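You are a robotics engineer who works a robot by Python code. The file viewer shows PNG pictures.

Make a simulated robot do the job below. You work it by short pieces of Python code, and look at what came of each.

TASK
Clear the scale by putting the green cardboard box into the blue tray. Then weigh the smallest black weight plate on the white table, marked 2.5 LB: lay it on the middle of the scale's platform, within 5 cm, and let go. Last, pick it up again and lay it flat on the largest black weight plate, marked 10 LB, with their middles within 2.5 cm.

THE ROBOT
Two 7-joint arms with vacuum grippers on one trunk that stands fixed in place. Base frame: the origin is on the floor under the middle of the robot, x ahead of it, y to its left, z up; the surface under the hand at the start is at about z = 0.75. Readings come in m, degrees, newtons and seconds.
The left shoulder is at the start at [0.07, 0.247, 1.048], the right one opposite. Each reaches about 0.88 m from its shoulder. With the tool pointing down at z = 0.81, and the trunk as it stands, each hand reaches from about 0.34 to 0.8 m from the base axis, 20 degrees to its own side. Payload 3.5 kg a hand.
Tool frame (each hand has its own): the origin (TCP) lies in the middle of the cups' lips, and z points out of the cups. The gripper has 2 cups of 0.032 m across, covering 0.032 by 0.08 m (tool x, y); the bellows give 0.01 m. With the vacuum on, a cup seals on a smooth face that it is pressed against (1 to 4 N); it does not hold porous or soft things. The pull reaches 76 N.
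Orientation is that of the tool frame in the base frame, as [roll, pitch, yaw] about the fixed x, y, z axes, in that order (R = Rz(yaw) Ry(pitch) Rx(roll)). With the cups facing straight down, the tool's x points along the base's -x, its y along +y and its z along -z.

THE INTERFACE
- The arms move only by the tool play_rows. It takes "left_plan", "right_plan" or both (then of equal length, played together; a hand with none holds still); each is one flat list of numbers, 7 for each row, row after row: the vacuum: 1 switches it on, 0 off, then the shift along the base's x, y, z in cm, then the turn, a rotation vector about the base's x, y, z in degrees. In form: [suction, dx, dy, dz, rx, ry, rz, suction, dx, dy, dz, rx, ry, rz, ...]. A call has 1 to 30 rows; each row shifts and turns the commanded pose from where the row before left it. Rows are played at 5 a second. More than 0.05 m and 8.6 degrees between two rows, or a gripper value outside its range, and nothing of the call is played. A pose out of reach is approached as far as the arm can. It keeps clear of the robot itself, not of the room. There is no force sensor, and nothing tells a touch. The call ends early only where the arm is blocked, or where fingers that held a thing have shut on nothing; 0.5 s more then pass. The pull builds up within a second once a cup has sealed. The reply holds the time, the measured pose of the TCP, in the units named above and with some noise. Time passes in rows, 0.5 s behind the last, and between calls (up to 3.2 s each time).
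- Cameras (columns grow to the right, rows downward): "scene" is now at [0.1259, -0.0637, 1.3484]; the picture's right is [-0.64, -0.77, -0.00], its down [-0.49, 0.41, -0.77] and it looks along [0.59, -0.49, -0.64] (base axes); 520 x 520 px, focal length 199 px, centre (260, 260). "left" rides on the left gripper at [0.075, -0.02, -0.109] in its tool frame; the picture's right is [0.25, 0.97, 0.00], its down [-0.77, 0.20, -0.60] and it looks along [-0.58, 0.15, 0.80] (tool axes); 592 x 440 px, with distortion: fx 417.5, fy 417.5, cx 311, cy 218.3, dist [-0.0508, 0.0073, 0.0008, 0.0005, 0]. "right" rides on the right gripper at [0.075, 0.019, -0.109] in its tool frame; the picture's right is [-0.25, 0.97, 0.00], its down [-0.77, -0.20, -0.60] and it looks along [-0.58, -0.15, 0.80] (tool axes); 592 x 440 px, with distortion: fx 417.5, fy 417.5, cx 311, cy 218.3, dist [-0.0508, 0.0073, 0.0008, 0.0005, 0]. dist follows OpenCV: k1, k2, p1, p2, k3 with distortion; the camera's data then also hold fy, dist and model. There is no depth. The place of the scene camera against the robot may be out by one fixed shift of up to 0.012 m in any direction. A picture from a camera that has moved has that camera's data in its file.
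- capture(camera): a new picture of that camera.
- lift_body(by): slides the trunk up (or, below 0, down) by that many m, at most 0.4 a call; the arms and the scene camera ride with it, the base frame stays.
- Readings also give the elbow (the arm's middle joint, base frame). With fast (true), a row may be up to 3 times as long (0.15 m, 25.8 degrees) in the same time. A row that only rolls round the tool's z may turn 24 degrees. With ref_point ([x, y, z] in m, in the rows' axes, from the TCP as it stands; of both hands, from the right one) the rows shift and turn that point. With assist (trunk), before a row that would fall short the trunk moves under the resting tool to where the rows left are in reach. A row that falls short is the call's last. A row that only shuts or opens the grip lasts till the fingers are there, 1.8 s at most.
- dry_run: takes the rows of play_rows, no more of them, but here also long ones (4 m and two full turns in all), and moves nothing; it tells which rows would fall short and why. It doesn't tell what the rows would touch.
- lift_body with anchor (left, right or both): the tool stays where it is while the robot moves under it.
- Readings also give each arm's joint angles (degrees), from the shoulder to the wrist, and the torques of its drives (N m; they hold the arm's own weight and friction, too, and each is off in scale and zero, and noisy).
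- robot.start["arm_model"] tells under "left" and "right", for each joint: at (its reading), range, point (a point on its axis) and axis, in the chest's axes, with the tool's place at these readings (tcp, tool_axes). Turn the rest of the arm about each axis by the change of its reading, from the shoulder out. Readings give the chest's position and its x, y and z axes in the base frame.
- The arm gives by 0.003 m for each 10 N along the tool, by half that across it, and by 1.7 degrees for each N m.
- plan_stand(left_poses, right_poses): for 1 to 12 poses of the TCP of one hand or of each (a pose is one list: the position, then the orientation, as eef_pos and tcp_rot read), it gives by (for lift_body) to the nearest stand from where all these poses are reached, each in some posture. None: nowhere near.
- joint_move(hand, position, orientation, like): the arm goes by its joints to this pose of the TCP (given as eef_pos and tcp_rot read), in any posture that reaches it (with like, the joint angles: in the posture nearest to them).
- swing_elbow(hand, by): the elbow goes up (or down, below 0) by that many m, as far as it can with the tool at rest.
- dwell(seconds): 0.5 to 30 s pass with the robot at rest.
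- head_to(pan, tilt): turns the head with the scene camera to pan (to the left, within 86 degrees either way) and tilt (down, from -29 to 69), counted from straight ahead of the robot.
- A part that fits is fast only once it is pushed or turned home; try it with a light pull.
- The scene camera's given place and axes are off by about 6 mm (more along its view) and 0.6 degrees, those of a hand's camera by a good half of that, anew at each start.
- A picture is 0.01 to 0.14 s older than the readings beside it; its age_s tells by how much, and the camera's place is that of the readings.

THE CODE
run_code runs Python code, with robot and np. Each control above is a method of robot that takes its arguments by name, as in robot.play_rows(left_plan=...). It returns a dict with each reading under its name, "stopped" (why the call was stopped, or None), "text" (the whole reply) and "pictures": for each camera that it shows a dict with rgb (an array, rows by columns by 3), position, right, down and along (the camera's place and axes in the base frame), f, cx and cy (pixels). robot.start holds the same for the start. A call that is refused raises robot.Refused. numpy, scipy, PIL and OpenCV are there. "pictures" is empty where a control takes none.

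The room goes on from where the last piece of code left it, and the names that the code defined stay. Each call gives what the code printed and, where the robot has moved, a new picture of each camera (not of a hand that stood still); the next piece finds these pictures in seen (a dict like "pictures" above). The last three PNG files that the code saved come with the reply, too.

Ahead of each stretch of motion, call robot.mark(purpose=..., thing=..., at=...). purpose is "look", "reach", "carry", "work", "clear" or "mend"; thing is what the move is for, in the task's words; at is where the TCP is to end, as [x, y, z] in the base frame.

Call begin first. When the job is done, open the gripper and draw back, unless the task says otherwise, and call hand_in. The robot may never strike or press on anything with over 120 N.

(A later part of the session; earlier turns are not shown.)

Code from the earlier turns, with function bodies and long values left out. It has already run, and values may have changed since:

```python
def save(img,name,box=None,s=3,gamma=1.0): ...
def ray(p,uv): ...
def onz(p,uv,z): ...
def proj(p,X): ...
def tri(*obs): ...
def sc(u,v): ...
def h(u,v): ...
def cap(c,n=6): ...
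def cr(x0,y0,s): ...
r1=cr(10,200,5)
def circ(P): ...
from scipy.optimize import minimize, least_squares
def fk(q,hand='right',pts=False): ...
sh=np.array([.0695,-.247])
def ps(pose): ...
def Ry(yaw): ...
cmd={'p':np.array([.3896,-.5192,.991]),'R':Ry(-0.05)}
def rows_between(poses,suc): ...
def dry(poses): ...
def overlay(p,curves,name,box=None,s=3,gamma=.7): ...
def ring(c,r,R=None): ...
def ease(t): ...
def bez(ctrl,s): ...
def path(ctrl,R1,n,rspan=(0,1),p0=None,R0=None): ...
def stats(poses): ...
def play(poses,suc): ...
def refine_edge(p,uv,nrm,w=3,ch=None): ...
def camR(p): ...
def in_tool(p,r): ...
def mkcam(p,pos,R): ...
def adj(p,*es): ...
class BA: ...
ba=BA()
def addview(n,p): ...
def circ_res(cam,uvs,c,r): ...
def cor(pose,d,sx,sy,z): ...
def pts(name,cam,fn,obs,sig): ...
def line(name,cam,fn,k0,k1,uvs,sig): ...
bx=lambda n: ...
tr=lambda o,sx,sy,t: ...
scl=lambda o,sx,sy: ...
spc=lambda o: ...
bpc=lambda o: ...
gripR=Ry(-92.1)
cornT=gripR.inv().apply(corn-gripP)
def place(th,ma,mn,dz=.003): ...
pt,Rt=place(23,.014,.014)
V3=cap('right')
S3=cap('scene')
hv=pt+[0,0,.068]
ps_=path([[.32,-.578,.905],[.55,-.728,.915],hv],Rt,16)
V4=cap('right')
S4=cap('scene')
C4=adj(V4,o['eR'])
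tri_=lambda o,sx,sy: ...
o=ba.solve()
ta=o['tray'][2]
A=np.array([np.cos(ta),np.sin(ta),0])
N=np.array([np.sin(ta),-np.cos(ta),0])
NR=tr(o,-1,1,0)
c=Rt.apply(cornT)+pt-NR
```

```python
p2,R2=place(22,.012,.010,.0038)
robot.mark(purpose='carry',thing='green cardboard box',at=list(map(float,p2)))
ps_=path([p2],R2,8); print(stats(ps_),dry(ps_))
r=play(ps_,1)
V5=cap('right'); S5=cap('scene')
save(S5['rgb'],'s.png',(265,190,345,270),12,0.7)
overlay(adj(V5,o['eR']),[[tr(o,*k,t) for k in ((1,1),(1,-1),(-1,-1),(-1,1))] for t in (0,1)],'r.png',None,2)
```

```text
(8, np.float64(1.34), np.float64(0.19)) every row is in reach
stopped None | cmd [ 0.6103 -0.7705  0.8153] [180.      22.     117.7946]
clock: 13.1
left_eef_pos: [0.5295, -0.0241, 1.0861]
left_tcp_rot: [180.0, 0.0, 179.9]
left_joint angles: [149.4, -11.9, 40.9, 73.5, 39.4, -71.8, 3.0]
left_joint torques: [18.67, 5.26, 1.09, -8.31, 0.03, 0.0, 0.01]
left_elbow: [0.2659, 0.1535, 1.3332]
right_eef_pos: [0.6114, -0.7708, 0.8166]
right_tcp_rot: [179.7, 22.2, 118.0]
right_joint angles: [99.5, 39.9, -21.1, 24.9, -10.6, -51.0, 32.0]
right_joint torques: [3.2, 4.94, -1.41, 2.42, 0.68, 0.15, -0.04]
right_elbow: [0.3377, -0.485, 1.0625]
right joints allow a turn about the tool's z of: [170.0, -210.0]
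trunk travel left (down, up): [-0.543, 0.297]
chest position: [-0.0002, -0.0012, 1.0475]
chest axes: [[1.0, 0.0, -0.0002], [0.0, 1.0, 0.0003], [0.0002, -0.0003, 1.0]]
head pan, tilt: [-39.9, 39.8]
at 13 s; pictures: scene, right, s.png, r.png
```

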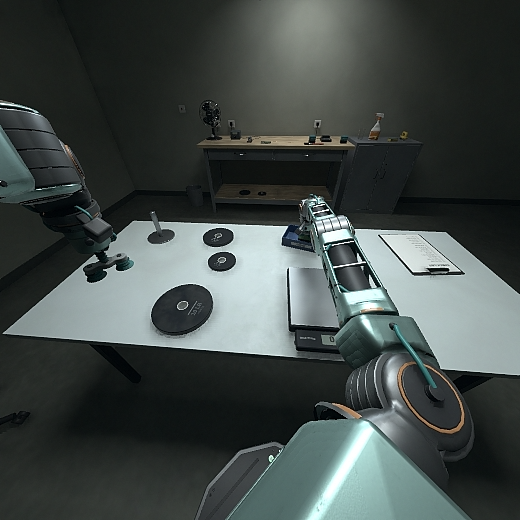

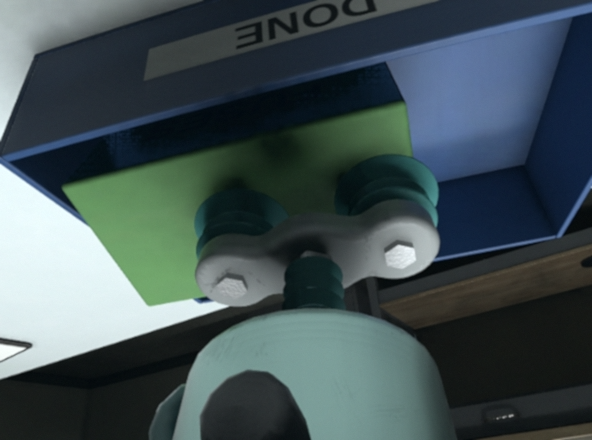

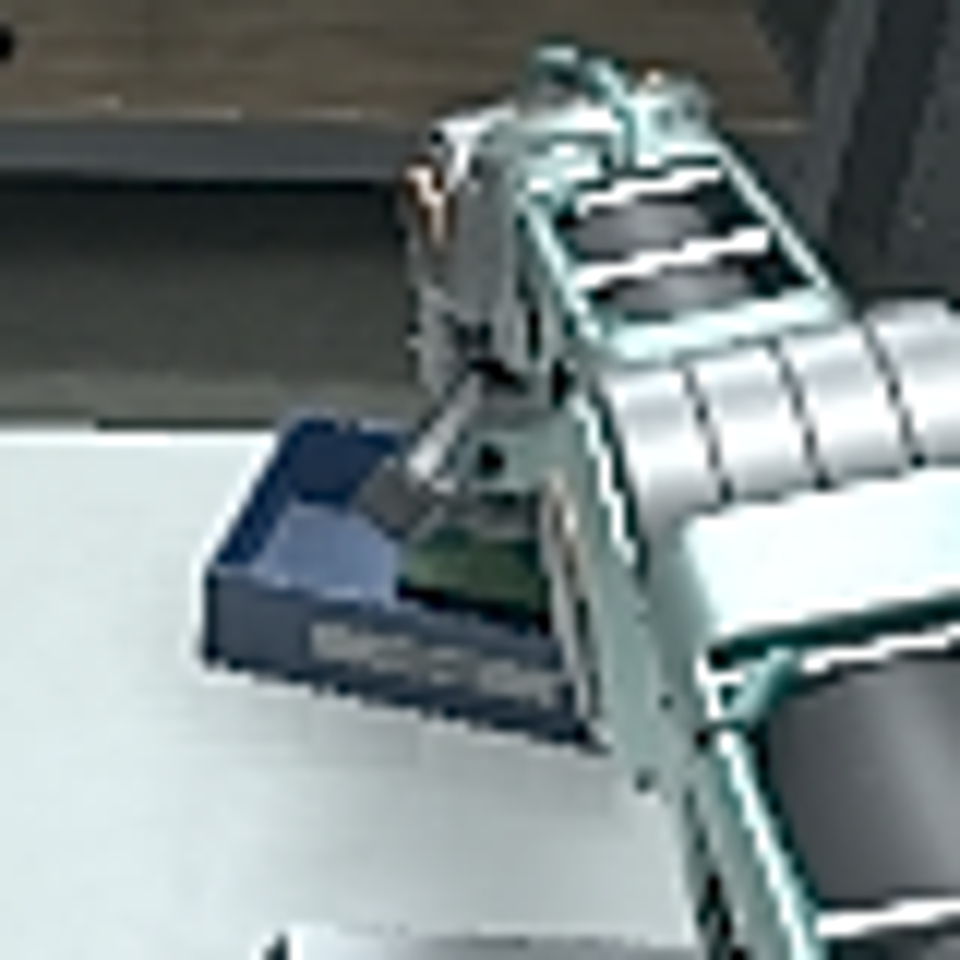

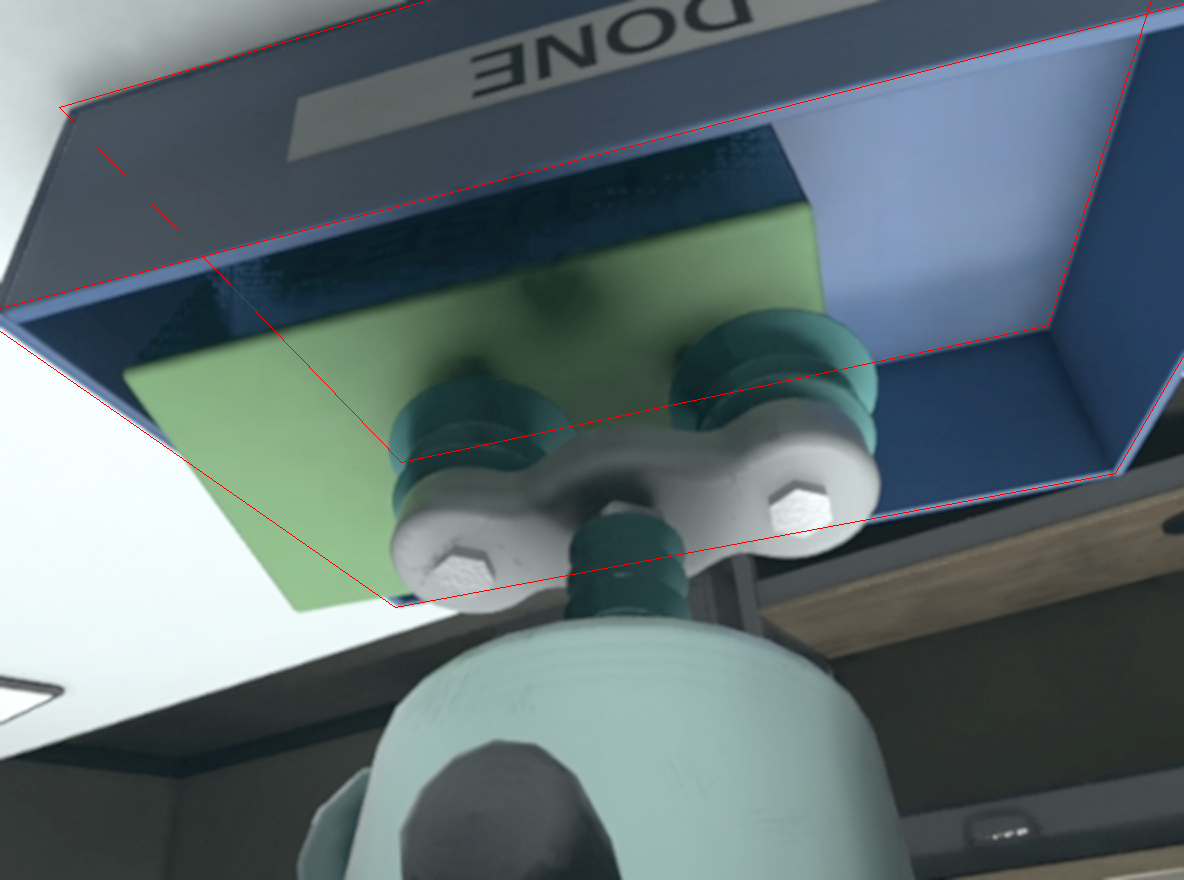

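```python
back=p2-R2.apply([0,0,.05])+[0,0,.005]
robot.mark(purpose='clear',thing='green cardboard box',at=list(map(float,back)))
ps_=[(p2,R2)]*3+path([back],R2,6)
r=play(ps_,0)
V6=cap('right'); S6=cap('scene')
save(S6['rgb'],'s.png',(190,190,345,290),8,0.7)
print('plate px now vs predicted',proj(adj(S6,o['eS']),spc(o)))
```

```text
stopped None | cmd [ 0.6016 -0.7539  0.8666] [180.      22.     117.7946]
clock: 15.6
left_eef_pos: [0.5294, -0.0242, 1.0861]
left_tcp_rot: [180.0, 0.0, 179.9]
left_joint angles: [149.4, -11.9, 40.8, 73.5, 39.4, -71.8, 3.0]
left_joint torques: [18.93, 5.6, 1.1, -8.07, 0.0, 0.01, 0.01]
left_elbow: [0.2659, 0.1535, 1.3332]
right_eef_pos: [0.6025, -0.7534, 0.8669]
right_tcp_rot: [179.9, 22.1, 117.7]
right_joint angles: [113.7, 35.0, -30.2, 41.5, -10.3, -47.0, 31.1]
right_joint torques: [18.26, -5.82, -1.2, -7.59, 0.48, 0.18, 0.05]
right_elbow: [0.3391, -0.4639, 1.1368]
right joints allow a turn about the tool's z of: [200.0, -240.0]
trunk travel left (down, up): [-0.543, 0.297]
chest position: [-0.0002, -0.0012, 1.0475]
chest axes: [[1.0, 0.0, -0.0002], [0.0, 1.0, 0.0003], [0.0002, -0.0003, 1.0]]
head pan, tilt: [-39.9, 39.8]
plate px now vs predicted [[220.8702 259.6886]]
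at 16 s; pictures: scene, right, s.png
```

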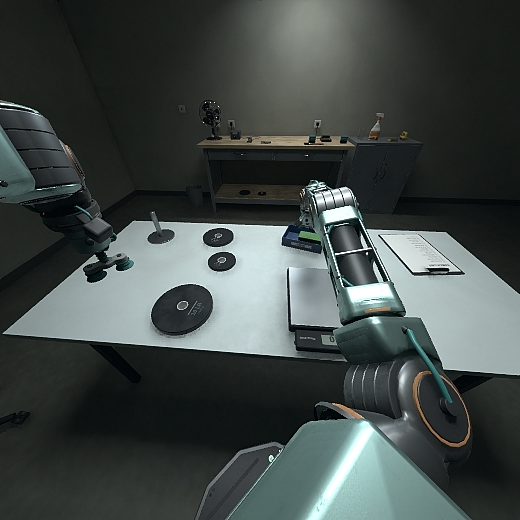

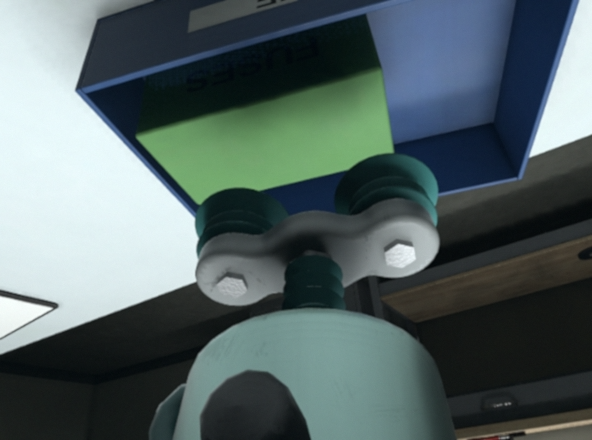

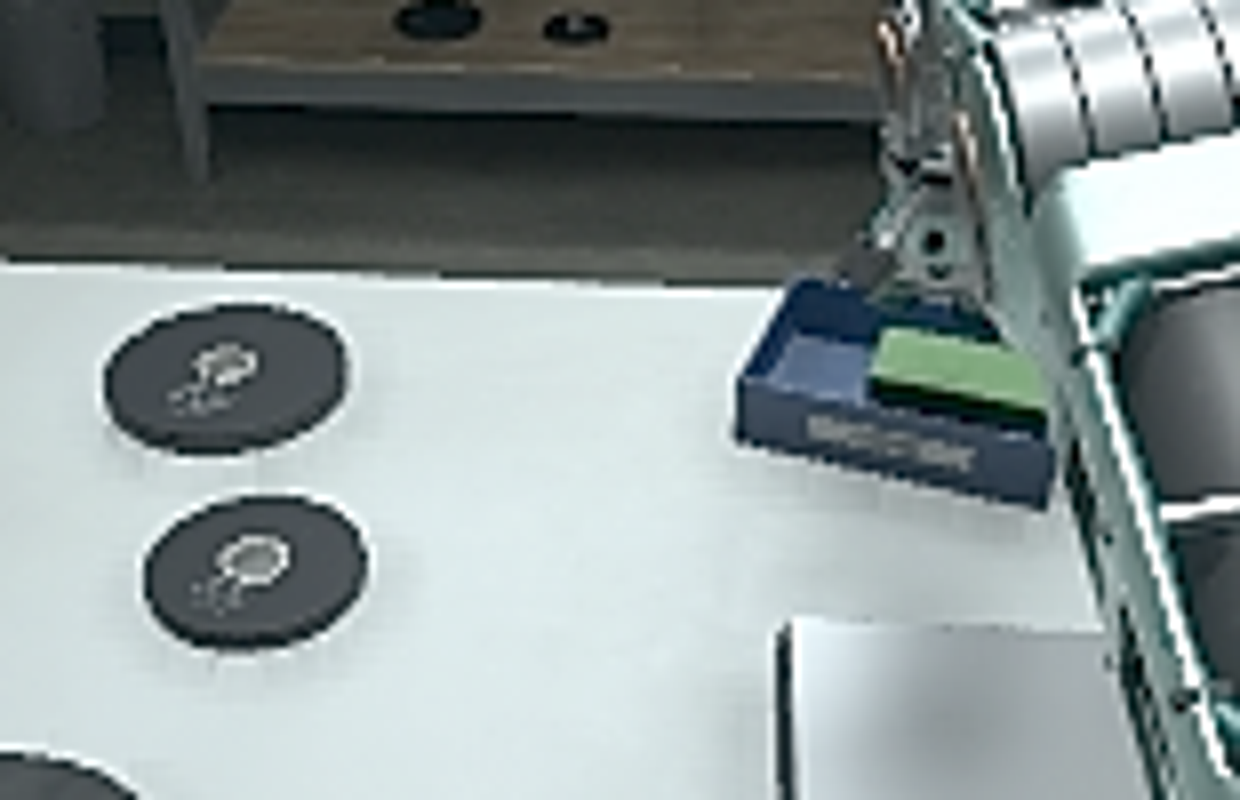

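```python
addview('R6',V6); pts('trR6','R6',tr,[((-1,1,1),(75.5,90)),((-1,1,0),(97,18)),((1,-1,1),(522,178.5))],1.2)
u=o['sp'][:2]-sh; u/=np.linalg.norm(u); yawp=np.degrees(np.arctan2(u[1],u[0])); Rp=Ry(yawp)
gp=np.r_[o['sp'][:2]-.035*u,.759]; print(yawp,gp)
hv=gp+[-.008,-.025,.105]
ps_=path([[.61,-.70,.885],[.705,-.48,.89],hv],Rp,15); print(stats(ps_),dry(ps_+[(gp+[0,0,.03],Rp),(gp,Rp),(gp-[0,0,.003],Rp)]))
robot.mark(purpose='reach',thing='2.5 LB weight plate',at=list(map(float,gp)))
r=play(ps_,0)
V7=cap('right'); S7=cap('scene')
overlay(adj(V7,o['eR']),[ring(spc(o),o['sp'][3]),ring(spc(o),o['sp'][4])],'r.png',None,2)
```

```text
-10.403000588936383 [ 0.7413 -0.3703  0.759 ]
(15, np.float64(4.02), np.float64(5.85)) every row is in reach
stopped None | cmd [ 0.7333 -0.3953  0.864 ] [180.      0.    169.597]
clock: 19.0
left_eef_pos: [0.5294, -0.024, 1.0862]
left_tcp_rot: [180.0, 0.0, 179.9]
left_joint angles: [149.3, -11.9, 40.9, 73.6, 39.4, -71.7, 3.0]
left_joint torques: [18.71, 5.19, 1.07, -8.26, 0.01, -0.02, -0.01]
left_elbow: [0.2659, 0.1535, 1.3332]
right_eef_pos: [0.7353, -0.3942, 0.8619]
right_tcp_rot: [-179.9, -0.1, 169.4]
right_joint angles: [104.1, 13.4, -9.8, 27.3, -25.1, -75.2, 19.5]
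right_joint torques: [23.83, -0.94, -0.22, -7.38, 0.01, 0.03, -0.01]
right_elbow: [0.4138, -0.3365, 1.1041]
right joints allow a turn about the tool's z of: [200.0, -200.0]
trunk travel left (down, up): [-0.543, 0.297]
chest position: [0.0002, -0.0004, 1.0484]
chest axes: [[1.0, 0.0, -0.0001], [0.0, 1.0, 0.0001], [0.0001, -0.0001, 1.0]]
head pan, tilt: [-39.9, 39.8]
at 19 s; pictures: scene, right, r.png
```

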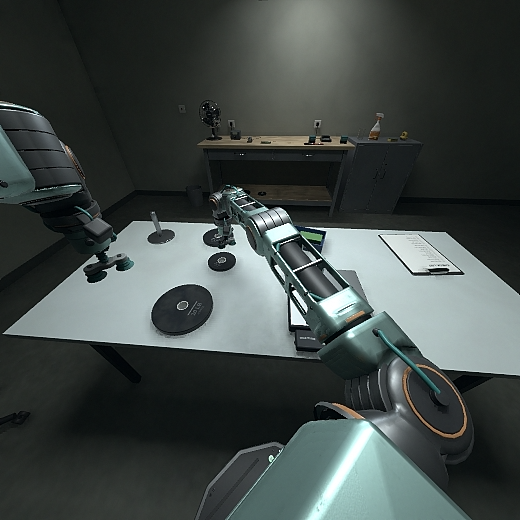

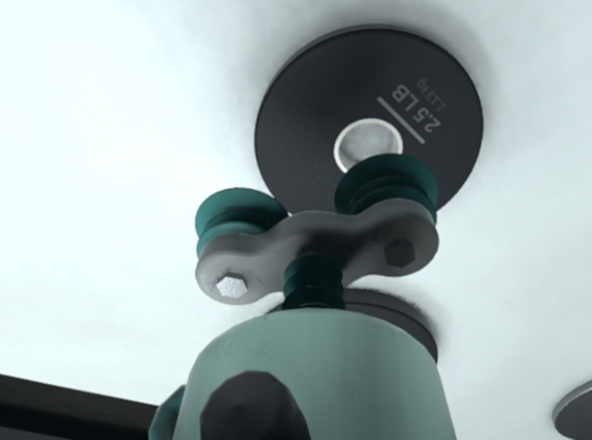

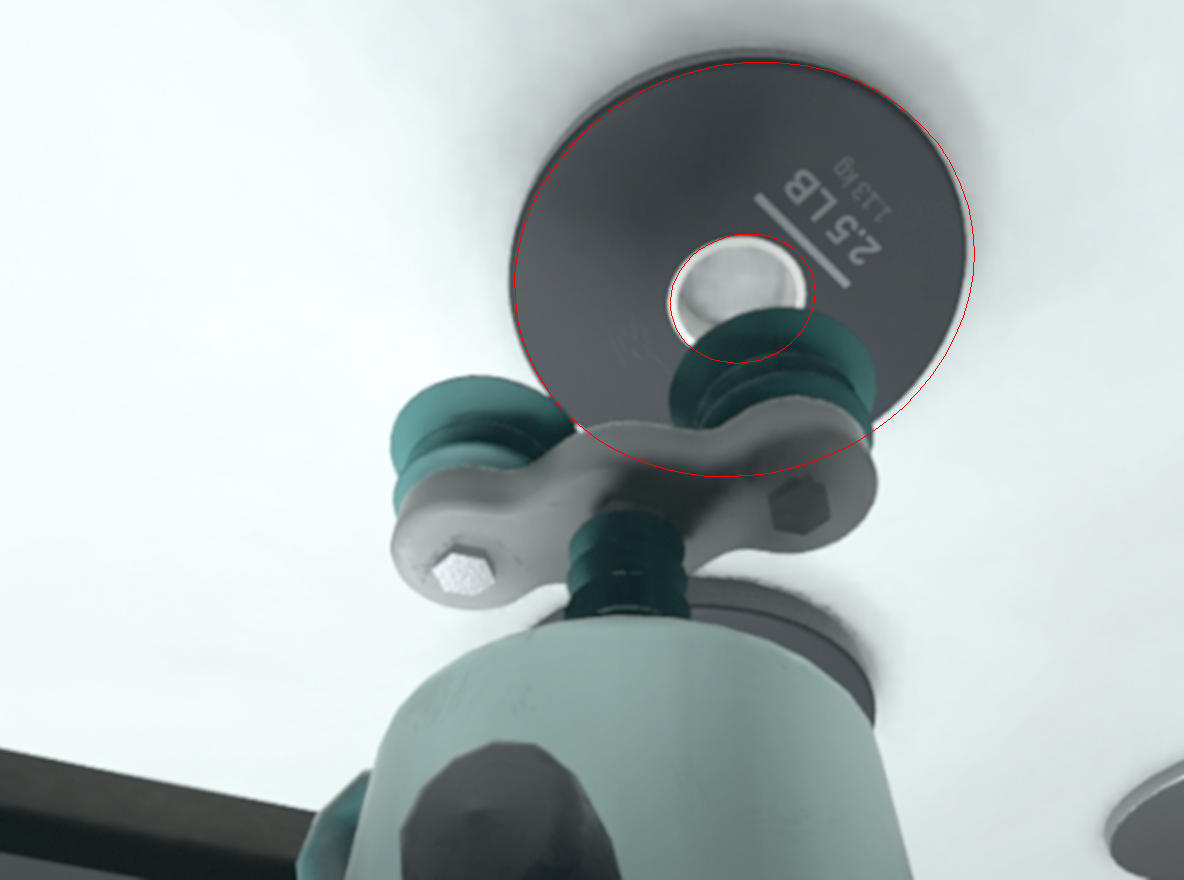

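```python
addview('R7',V7)
cc=np.array(h(737,297))
rim=[refine_edge(V7,h(*x),np.array(h(*x))-cc)[0] for x in [(510,270),(514,320),(528,360),(545,388),(880,418),(920,378),(952,322),(966,260),(962,200)]]+[h(*x) for x in [(560,145),(640,85),(760,58),(850,77),(920,128)]]
hole=[refine_edge(V7,h(*x),np.array(h(*x))-cc,w=2)[0] for x in [(668,300),(674,330),(678,268),(705,243),(742,235),(780,246),(802,272),(806,295)]]
ba.F.append(('spR7',lambda o:np.r_[circ_res(o['cam']['R7'],rim,spc(o),o['sp'][3]),circ_res(o['cam']['R7'],hole,spc(o),o['sp'][4])]/.7))
o=ba.solve()
save(V7['rgb'],'r.png',(240,10,500,230),5,.6)
```

```text
eR [-0.0004 -0.0017 -0.0034  0.0015  0.0011 -0.0017] +- [0.0006 0.0007 0.0007 0.0023 0.0023 0.0015]
eL [-0.     -0.0009 -0.0003  0.0013 -0.0001  0.0004] +- [0.0024 0.0026 0.0029 0.0048 0.0045 0.0051]
eS [ 0.0001 -0.0021  0.0012 -0.009   0.0028  0.0068] +- [0.003  0.0028 0.0029 0.0032 0.0033 0.0034]
cup [ 0.0163 -0.0007] +- [0.0001 0.0007]
zt [0.7503] +- [0.0013]
zs [0.7969] +- [0.001]
boxd [0.1079 0.0582 0.0539] +- [0.0007 0.0004 0.0006]
box0 [ 0.3617 -0.5704 -0.0375] +- [0.0008 0.0009 0.0074]
box1 [ 0.3016 -0.5631 -0.0359] +- [0.0008 0.0009 0.0039]
tray [ 0.6337 -0.7883  0.486   0.1974  0.1388  0.0485] +- [0.001  0.0013 0.004  0.001  0.0011 0.0006]
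scale [ 0.3287 -0.5477  0.787   0.2649  0.265 ] +- [0.0009 0.0008 0.0029 0.0017 0.0017]
sp [ 0.7749 -0.3773  0.0106  0.0643  0.0193] +- [0.0014 0.001  0.0008 0.0004 0.0002]
bp [ 0.6398 -0.1339  0.0209  0.115   0.02  ] +- [0.0043 0.0023 0.0047 0.01   0.01  ]
box2 [ 0.2781 -0.5604 -0.0356] +- [0.001  0.001  0.0041]
wall [0.0028 0.0035] +- [0.0005 0.0008]
{'cups': 0.24, 'b0S': 0.73, 'b1S': 0.57, 'b0R': 0.46, 'b0Rl': 0.14, 'b1R': 0.56, 'trS': 0.53, 'trR0': 0.66, 'trR1': 0.27, 'scS': 0.76, 'scS1': 0.27, 'scS2': 0.25, 'scR0': 0.19, 'scR0a': 0.59, 'scR0b': 0.54, 'scR1a': 0.42, 'scR1b': 0.2, 'spS': 0.67, 'bpS': 0.16, 'bpL': 0.05, 'spR': 1.23, 'b2R': 0.35, 'trS2': 0.67, 'scR2a': 0.49, 'scR2b': 0.3, 'touchbox': 0.98, 'scR3': 0.26, 'trR4': 0.57, 'trR4a': 0.25, 'trR4b': 0.12, 'trR4c': 0.08, 'trR4i': 0.23, 'trR4j': 0.46, 'trR4k': 0.72, 'trR0i': 0.31, 'trR6': 0.53, 'spR7': 0.7}
at 19 s; pictures: r.png
```

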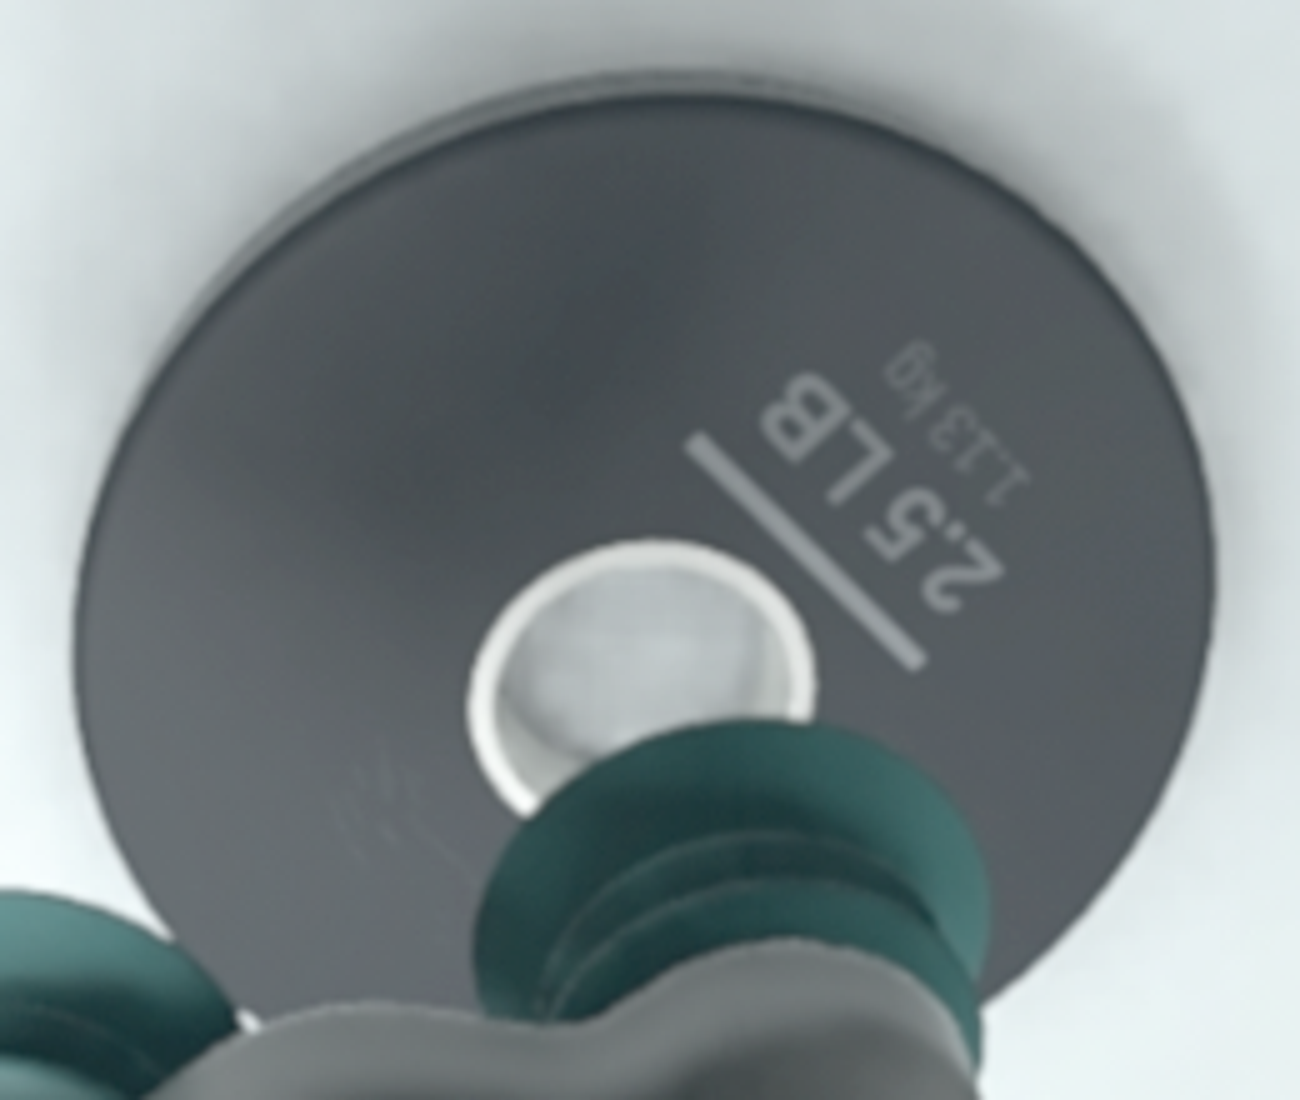

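```python
u=o['sp'][:2]-sh; print(np.linalg.norm(u)); u/=np.linalg.norm(u)
for d in (.034,.031,.028,.025,.02):
    gp=np.r_[o['sp'][:2]-d*u,.757]
    ps_=path([gp+[0,0,.06],gp+[0,0,.03],gp],Rp,10)
    print(d,gp,np.linalg.norm(gp+[0,0,.19]-[.0695,-.247,1.047]),dry(ps_))
```

```text
0.717350173330361
0.034 [ 0.7415 -0.3711  0.757 ] 0.6906283076957057 every row is in reach
0.031 [ 0.7444 -0.3717  0.757 ] 0.6935968284461922 every row is in reach
0.028 [ 0.7474 -0.3722  0.757 ] 0.6965656189266011 right hand would fall short: row 9 (row 9: the arm is stretched; short by 0.009 m and 0.0 degrees; the last pose is in reach with the trunk moved by -0.05 m; with assist the robot looks for a place from which the rows are in reach)
0.025 [ 0.7503 -0.3728  0.757 ] 0.699534675702771 right hand would fall short: row 8 (row 8: the arm is stretched; short by 0.012 m and 0.0 degrees; the last pose is in reach with the trunk moved by -0.05 m; with assist the robot looks for a place from which the rows are in reach)
0.02 [ 0.7552 -0.3737  0.757 ] 0.7044836862865489 right hand would fall short: row 6, 8 (row 6: the arm is stretched; short by 0.01 m and 0.0 degrees; no clear posture reaches the last pose from here; it does with the tool turned by [-5.0, -30.0, 0.0] degrees about the base axes; with assist the robot looks for a place from which the rows are in reach)
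at 19 s; pictures: scene
```

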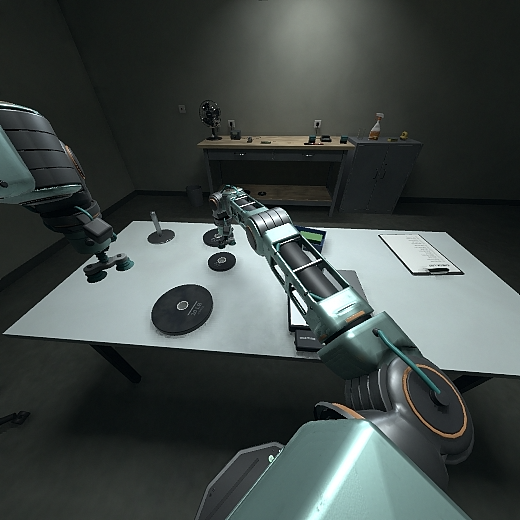

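```python
gp=np.r_[o['sp'][:2]-.032*u,.758]
robot.mark(purpose='reach',thing='2.5 LB weight plate',at=list(map(float,gp)))
r=robot.lift_body(by=-.05); print(r['text'])
cmd['p']=cmd['p']+[0,0,-.05]
V8=cap('right')
overlay(adj(V8,o['eR']),[ring(spc(o),o['sp'][3]),ring(spc(o),o['sp'][4])],'r8.png',None,2)
# measure the rim in this view, on the way down
def fit_disc(p,c,rad,angs,w=6):
    C=adj(p,o['eR']); P=[]
    for a in np.radians(angs):
        e=np.array([np.cos(a),np.sin(a),0]); uv=proj(C,c+rad*e)[0]; n=proj(C,c+(rad+.001)*e)[0]-uv
        if not(8<uv[0]<584 and 8<uv[1]<432): continue
        q,s=refine_edge(p,uv,n,w); P.append(onz(C,q,c[2]))
    P=np.array(P); f=least_squares(lambda x:np.hypot(*(P[:,:2]-x).T)-rad,c[:2],loss='soft_l1',f_scale=.0005)
    return f.x,f.fun
print(fit_disc(V8,spc(o),o['sp'][3],np.arange(70,290,15)))
```

```text
clock: 20.2
left_eef_pos: [0.5283, -0.024, 1.0367]
left_tcp_rot: [180.0, 0.0, 179.9]
left_joint angles: [149.3, -11.9, 41.0, 73.5, 39.8, -71.6, 2.7]
left_joint torques: [18.13, 5.45, 1.25, -7.84, -0.09, 0.05, 0.03]
left_elbow: [0.2653, 0.1497, 1.2828]
right_eef_pos: [0.7321, -0.3953, 0.8153]
right_tcp_rot: [-179.9, 0.0, 169.3]
right_joint angles: [104.2, 13.5, -10.0, 27.3, -25.8, -75.2, 20.1]
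right_joint torques: [23.58, -0.66, 0.08, -7.41, 0.06, 0.01, 0.01]
right_elbow: [0.4138, -0.3339, 1.0516]
trunk travel left (down, up): [-0.493, 0.347]
chest position: [-0.0019, -0.0004, 0.9984]
chest axes: [[1.0, 0.0, 0.0003], [0.0, 1.0, 0.0001], [-0.0003, -0.0001, 1.0]]
head pan, tilt: [-39.9, 39.8]
(array([ 0.7743, -0.3779]), array([-0.0003, -0.0003, -0.0003, -0.0001, -0.    , -0.    ,  0.    ,  0.0001,  0.    , -0.0001, -0.0001, -0.0003,  0.0005, -0.0009, -0.0032]))
at 20 s; pictures: scene, right, left, r8.png
```

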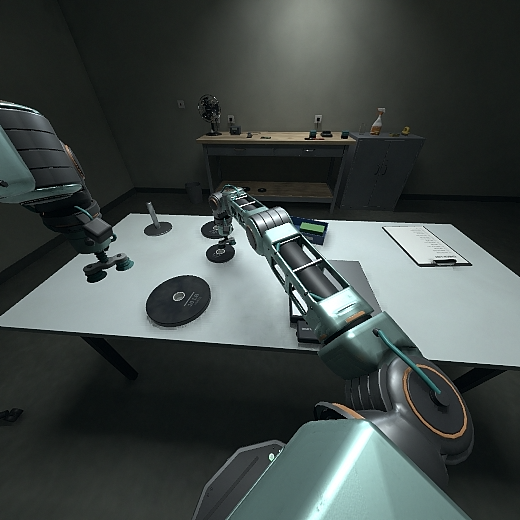

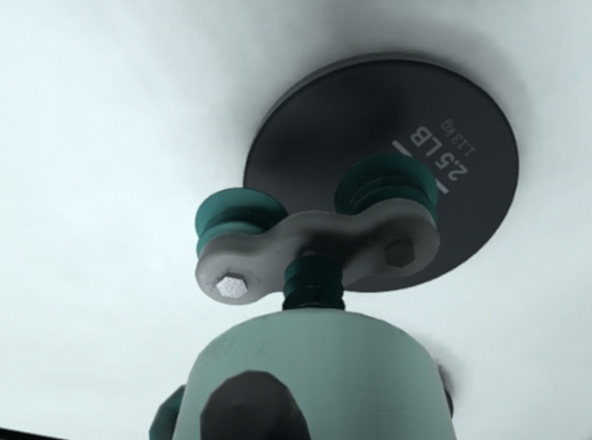

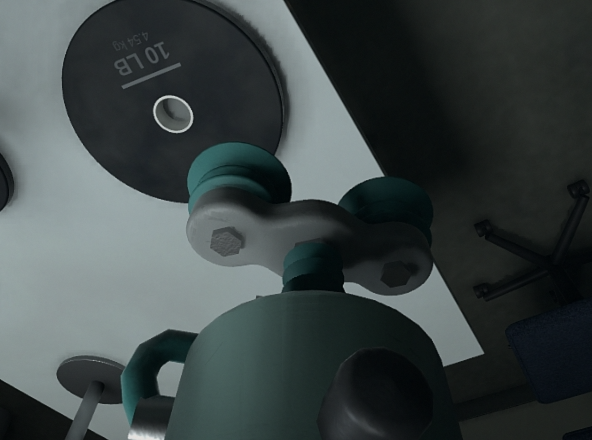

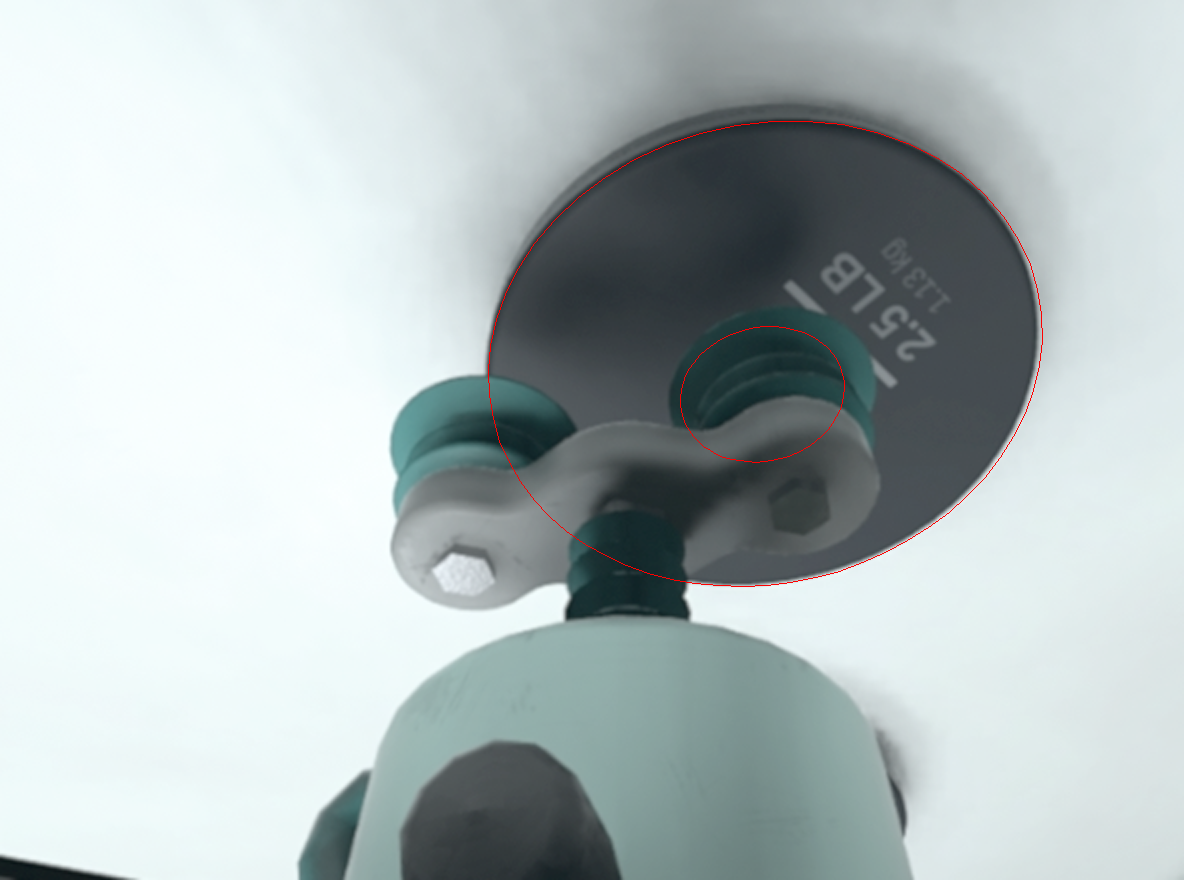

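```python
L8=cap('left'); S8=cap('scene')
cmd['p']=np.array([.7326,-.3953,.8147])
gp=np.r_[np.array([.7745,-.3777])-.0315*u,.7575]
ps_=path([gp+[0,-.002,.04],gp+[0,0,.02],gp],Rp,8); ps_+=[ps_[-1]]*3
print(stats(ps_),dry(ps_))
robot.mark(purpose='reach',thing='2.5 LB weight plate',at=list(map(float,gp)))
r=play(ps_,[0]*7+[1]*4)
V9=cap('right'); S9=cap('scene')
overlay(adj(V9,o['eR']),[ring(spc(o),o['sp'][3]),ring(spc(o),o['sp'][4])],'r.png',None,2,.55)
save(S9['rgb'],'s.png',(185,205,265,275),12,.6)
print(fit_disc(V9,spc(o),o['sp'][3],np.arange(70,290,15)))
```

```text
(11, np.float64(1.26), np.float64(0.0)) every row is in reach
stopped None | cmd [ 0.7435 -0.372   0.7575] [180.      0.    169.597]
clock: 22.5
left_eef_pos: [0.5271, -0.0228, 1.036]
left_tcp_rot: [180.0, 0.1, 179.9]
left_joint angles: [149.2, -11.9, 41.1, 73.6, 39.8, -71.6, 2.7]
left_joint torques: [18.69, 5.14, 1.16, -8.32, -0.01, -0.04, 0.01]
left_elbow: [0.2653, 0.1497, 1.2828]
right_eef_pos: [0.7439, -0.371, 0.7603]
right_tcp_rot: [-179.9, 0.1, 169.4]
right_joint angles: [95.3, 11.8, -5.9, 19.1, -19.1, -75.3, 16.7]
right_joint torques: [-18.22, 3.08, -2.17, 12.82, 0.77, 1.45, 0.04]
right_elbow: [0.4208, -0.3236, 0.9985]
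right joints allow a turn about the tool's z of: [190.0, -190.0]
trunk travel left (down, up): [-0.493, 0.347]
chest position: [-0.0005, 0.0003, 0.9973]
chest axes: [[1.0, -0.0002, 0.0013], [0.0002, 1.0, -0.0005], [-0.0013, 0.0005, 1.0]]
head pan, tilt: [-39.9, 39.8]
(array([ 0.7732, -0.3768]), array([-0.0004, -0.0004, -0.0002,  0.    ,  0.0001,  0.0001,  0.    ,  0.    ,  0.0001, -0.    , -0.0002, -0.0004, -0.0003, -0.0002,  0.0002]))
at 23 s; pictures: scene, right, r.png, s.png
```

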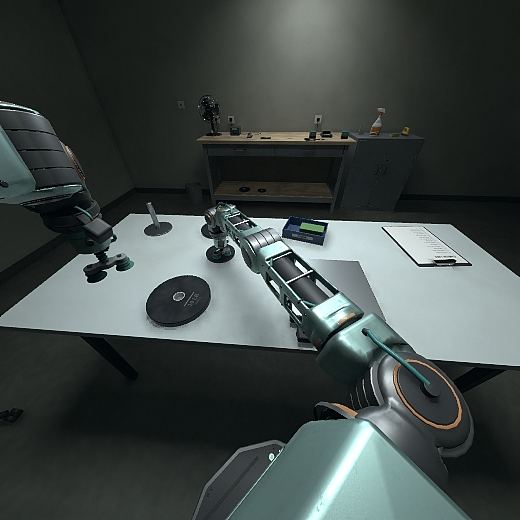

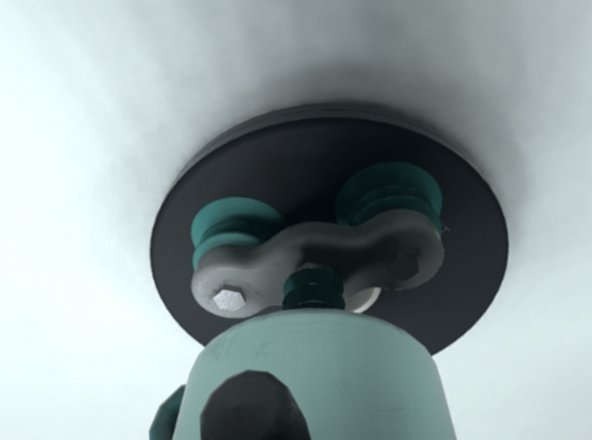

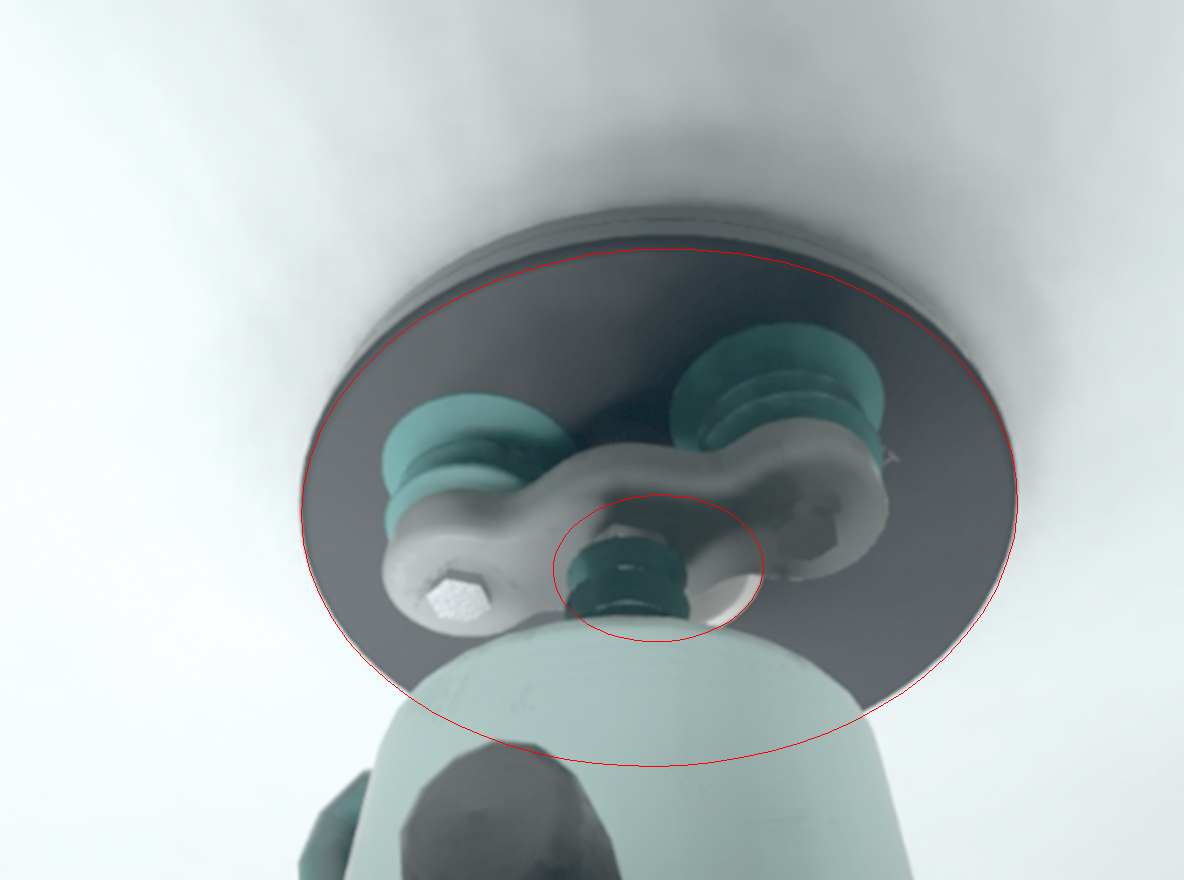

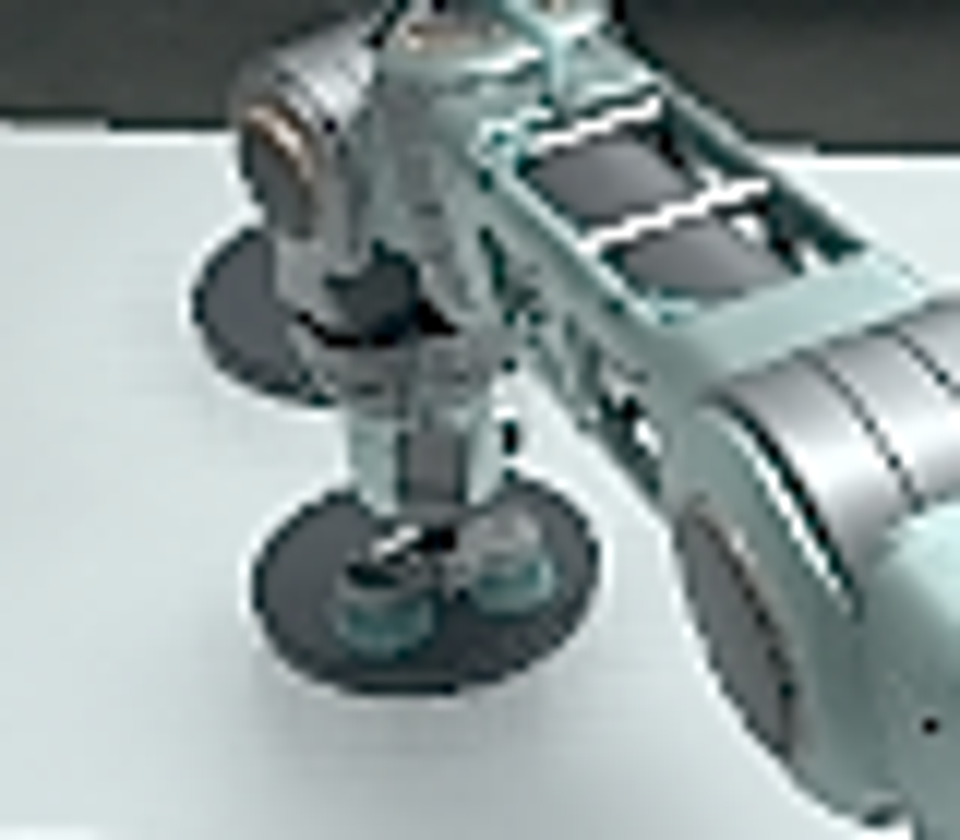

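```python
scC=o['scale'][:2].copy()
us=scC-sh; us/=np.linalg.norm(us); print(np.degrees(np.arctan2(us[1],us[0])))
robot.mark(purpose='carry',thing='2.5 LB weight plate',at=[float(scC[0]-.03*us[0]),float(scC[1]-.03*us[1]),.808])
ps_=path([gp+[-.002,0,.022]],Rp,6)
r=play(ps_,1)
V10=cap('right'); S10=cap('scene')
save(V10['rgb'],'r.png',None,2,.55)
save(S10['rgb'],'s.png',(185,205,265,275),12,.6)
```

```text
-49.23709717894999
stopped None | cmd [ 0.7415 -0.372   0.7795] [180.      0.    169.597]
clock: 24.3
left_eef_pos: [0.5303, -0.0245, 1.0357]
left_tcp_rot: [179.9, -0.1, 179.9]
left_joint angles: [149.3, -11.9, 41.0, 73.5, 39.8, -71.6, 2.7]
left_joint torques: [18.43, 5.5, 0.99, -8.06, 0.01, -0.01, 0.0]
left_elbow: [0.2653, 0.1497, 1.2828]
right_eef_pos: [0.7427, -0.3719, 0.7776]
right_tcp_rot: [-179.9, -0.4, 169.4]
right_joint angles: [98.8, 11.6, -7.1, 22.8, -20.9, -75.3, 18.2]
right_joint torques: [-9.51, 3.68, -1.99, 8.36, 0.44, 0.66, -0.16]
right_elbow: [0.4227, -0.3216, 1.0233]
right joints allow a turn about the tool's z of: [190.0, -190.0]
trunk travel left (down, up): [-0.493, 0.347]
chest position: [0.0009, -0.0003, 0.9985]
chest axes: [[1.0, 0.0, -0.0015], [0.0, 1.0, 0.0006], [0.0015, -0.0006, 1.0]]
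head pan, tilt: [-39.9, 39.8]
at 24 s; pictures: scene, right, r.png, s.png
```

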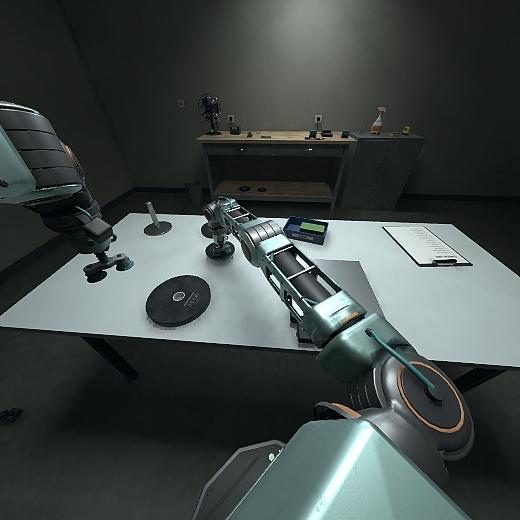

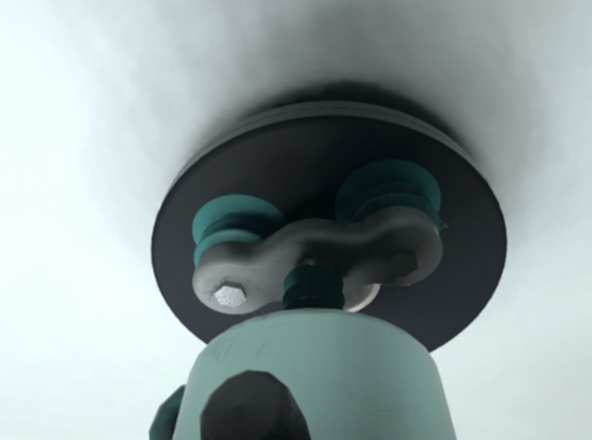

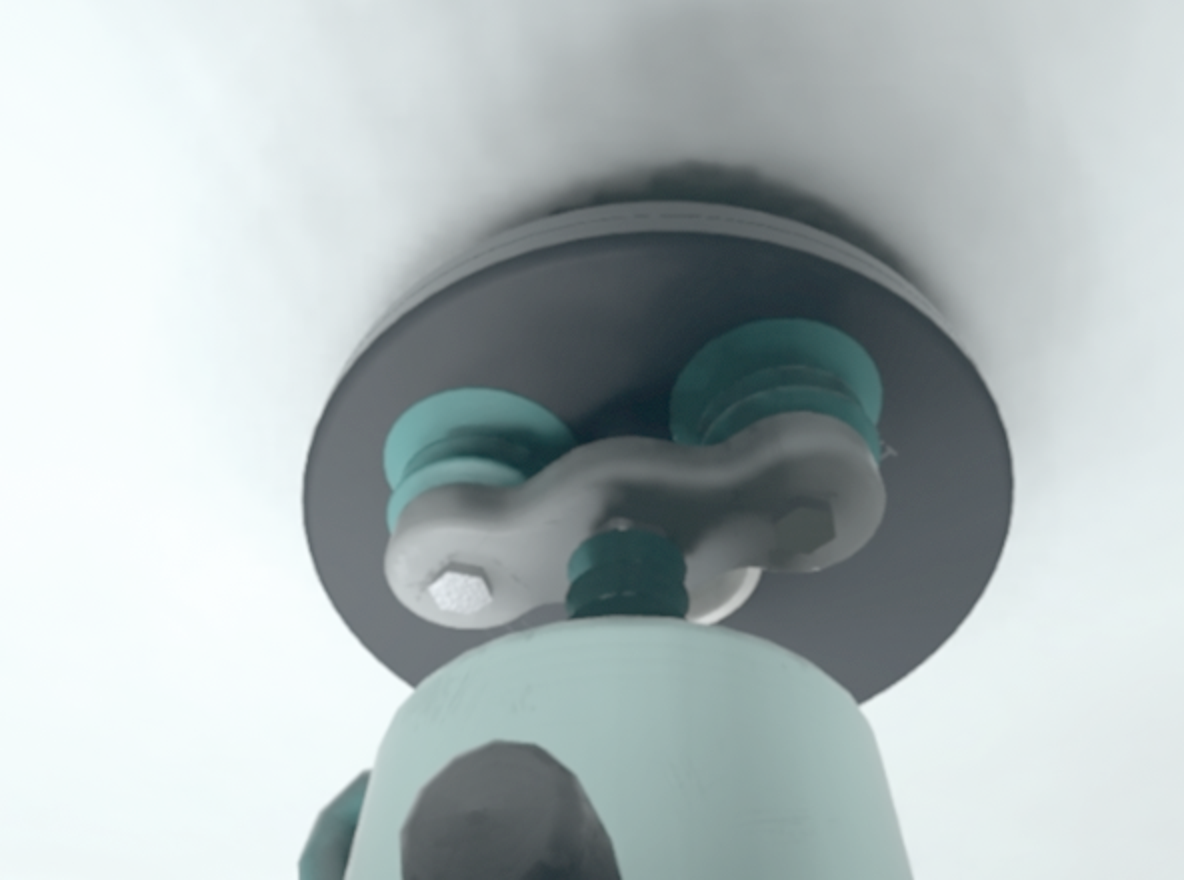

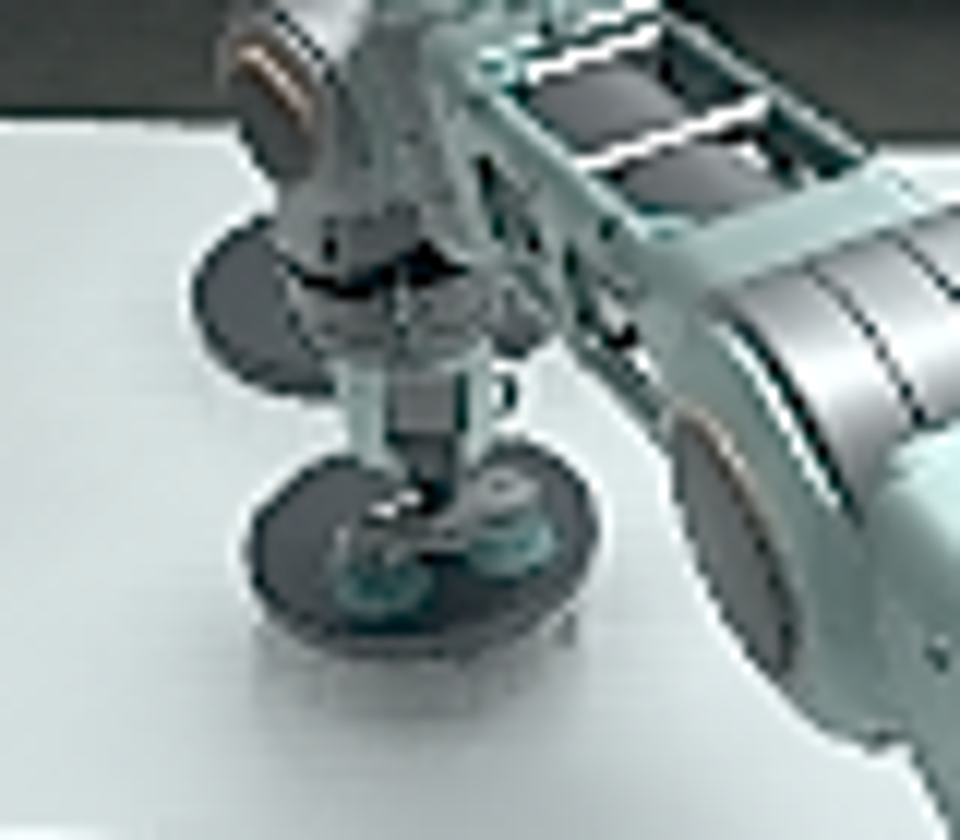

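```python
sp_=np.r_[scC-.030*u,.809]
robot.mark(purpose='carry',thing='2.5 LB weight plate',at=list(map(float,sp_)))
ctrl=[cmd['p'],[.72,-.38,.83],[.60,-.427,.865],[.40,-.504,.865],sp_+[0,0,.055],sp_+[0,0,.025],sp_]
t=np.arange(1,29)/28; s=10*t**3-15*t**4+6*t**5
ps_=[(p,Rp) for p in bez(ctrl,s)]
print(stats(ps_),dry(ps_)); print(np.array([p for p,_ in ps_])[[3,6,9,12,15,18,20,22,23,24,25,26]])
r=play(ps_,1)
V11=cap('right'); S11=cap('scene')
save(V11['rgb'],'r.png',None,2,.7)
save(S11['rgb'],'s.png',(270,220,390,360),8,.7)
```

```text
(28, np.float64(3.59), np.float64(0.0)) every row is in reach
[[ 0.7359 -0.3741  0.7905]
 [ 0.7075 -0.385   0.8206]
 [ 0.6412 -0.4108  0.8481]
 [ 0.5484 -0.4468  0.8613]
 [ 0.4488 -0.4852  0.8648]
 [ 0.3608 -0.5188  0.8639]
 [ 0.3167 -0.5356  0.857 ]
 [ 0.2999 -0.5419  0.832 ]
 [ 0.2993 -0.5422  0.8215]
 [ 0.2992 -0.5422  0.8146]
 [ 0.2992 -0.5422  0.8108]
 [ 0.2992 -0.5422  0.8092]]
stopped None | cmd [ 0.2992 -0.5422  0.809 ] [-180.       0.     169.597]
clock: 30.1
left_eef_pos: [0.5287, -0.0236, 1.035]
left_tcp_rot: [180.0, 0.0, 179.9]
left_joint angles: [149.3, -11.9, 41.0, 73.5, 39.8, -71.6, 2.7]
left_joint torques: [18.44, 5.09, 0.96, -8.37, 0.0, -0.05, -0.01]
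left_elbow: [0.2653, 0.1497, 1.2828]
right_eef_pos: [0.2993, -0.5406, 0.8115]
right_tcp_rot: [-179.9, 0.7, 169.6]
right_joint angles: [137.9, 9.3, -66.8, 124.9, -38.4, -22.2, -34.4]
right_joint torques: [-2.51, 7.28, 6.28, 2.55, 0.26, 0.76, -0.09]
right_elbow: [0.3132, -0.3299, 1.2482]
right joints allow a turn about the tool's z of: [210.0, -140.0]
trunk travel left (down, up): [-0.493, 0.347]
chest position: [-0.0005, 0.0001, 0.9978]
chest axes: [[1.0, 0.0, 0.0], [0.0, 1.0, -0.0002], [0.0, 0.0002, 1.0]]
head pan, tilt: [-39.9, 39.8]
at 30 s; pictures: scene, right, r.png, s.png
```

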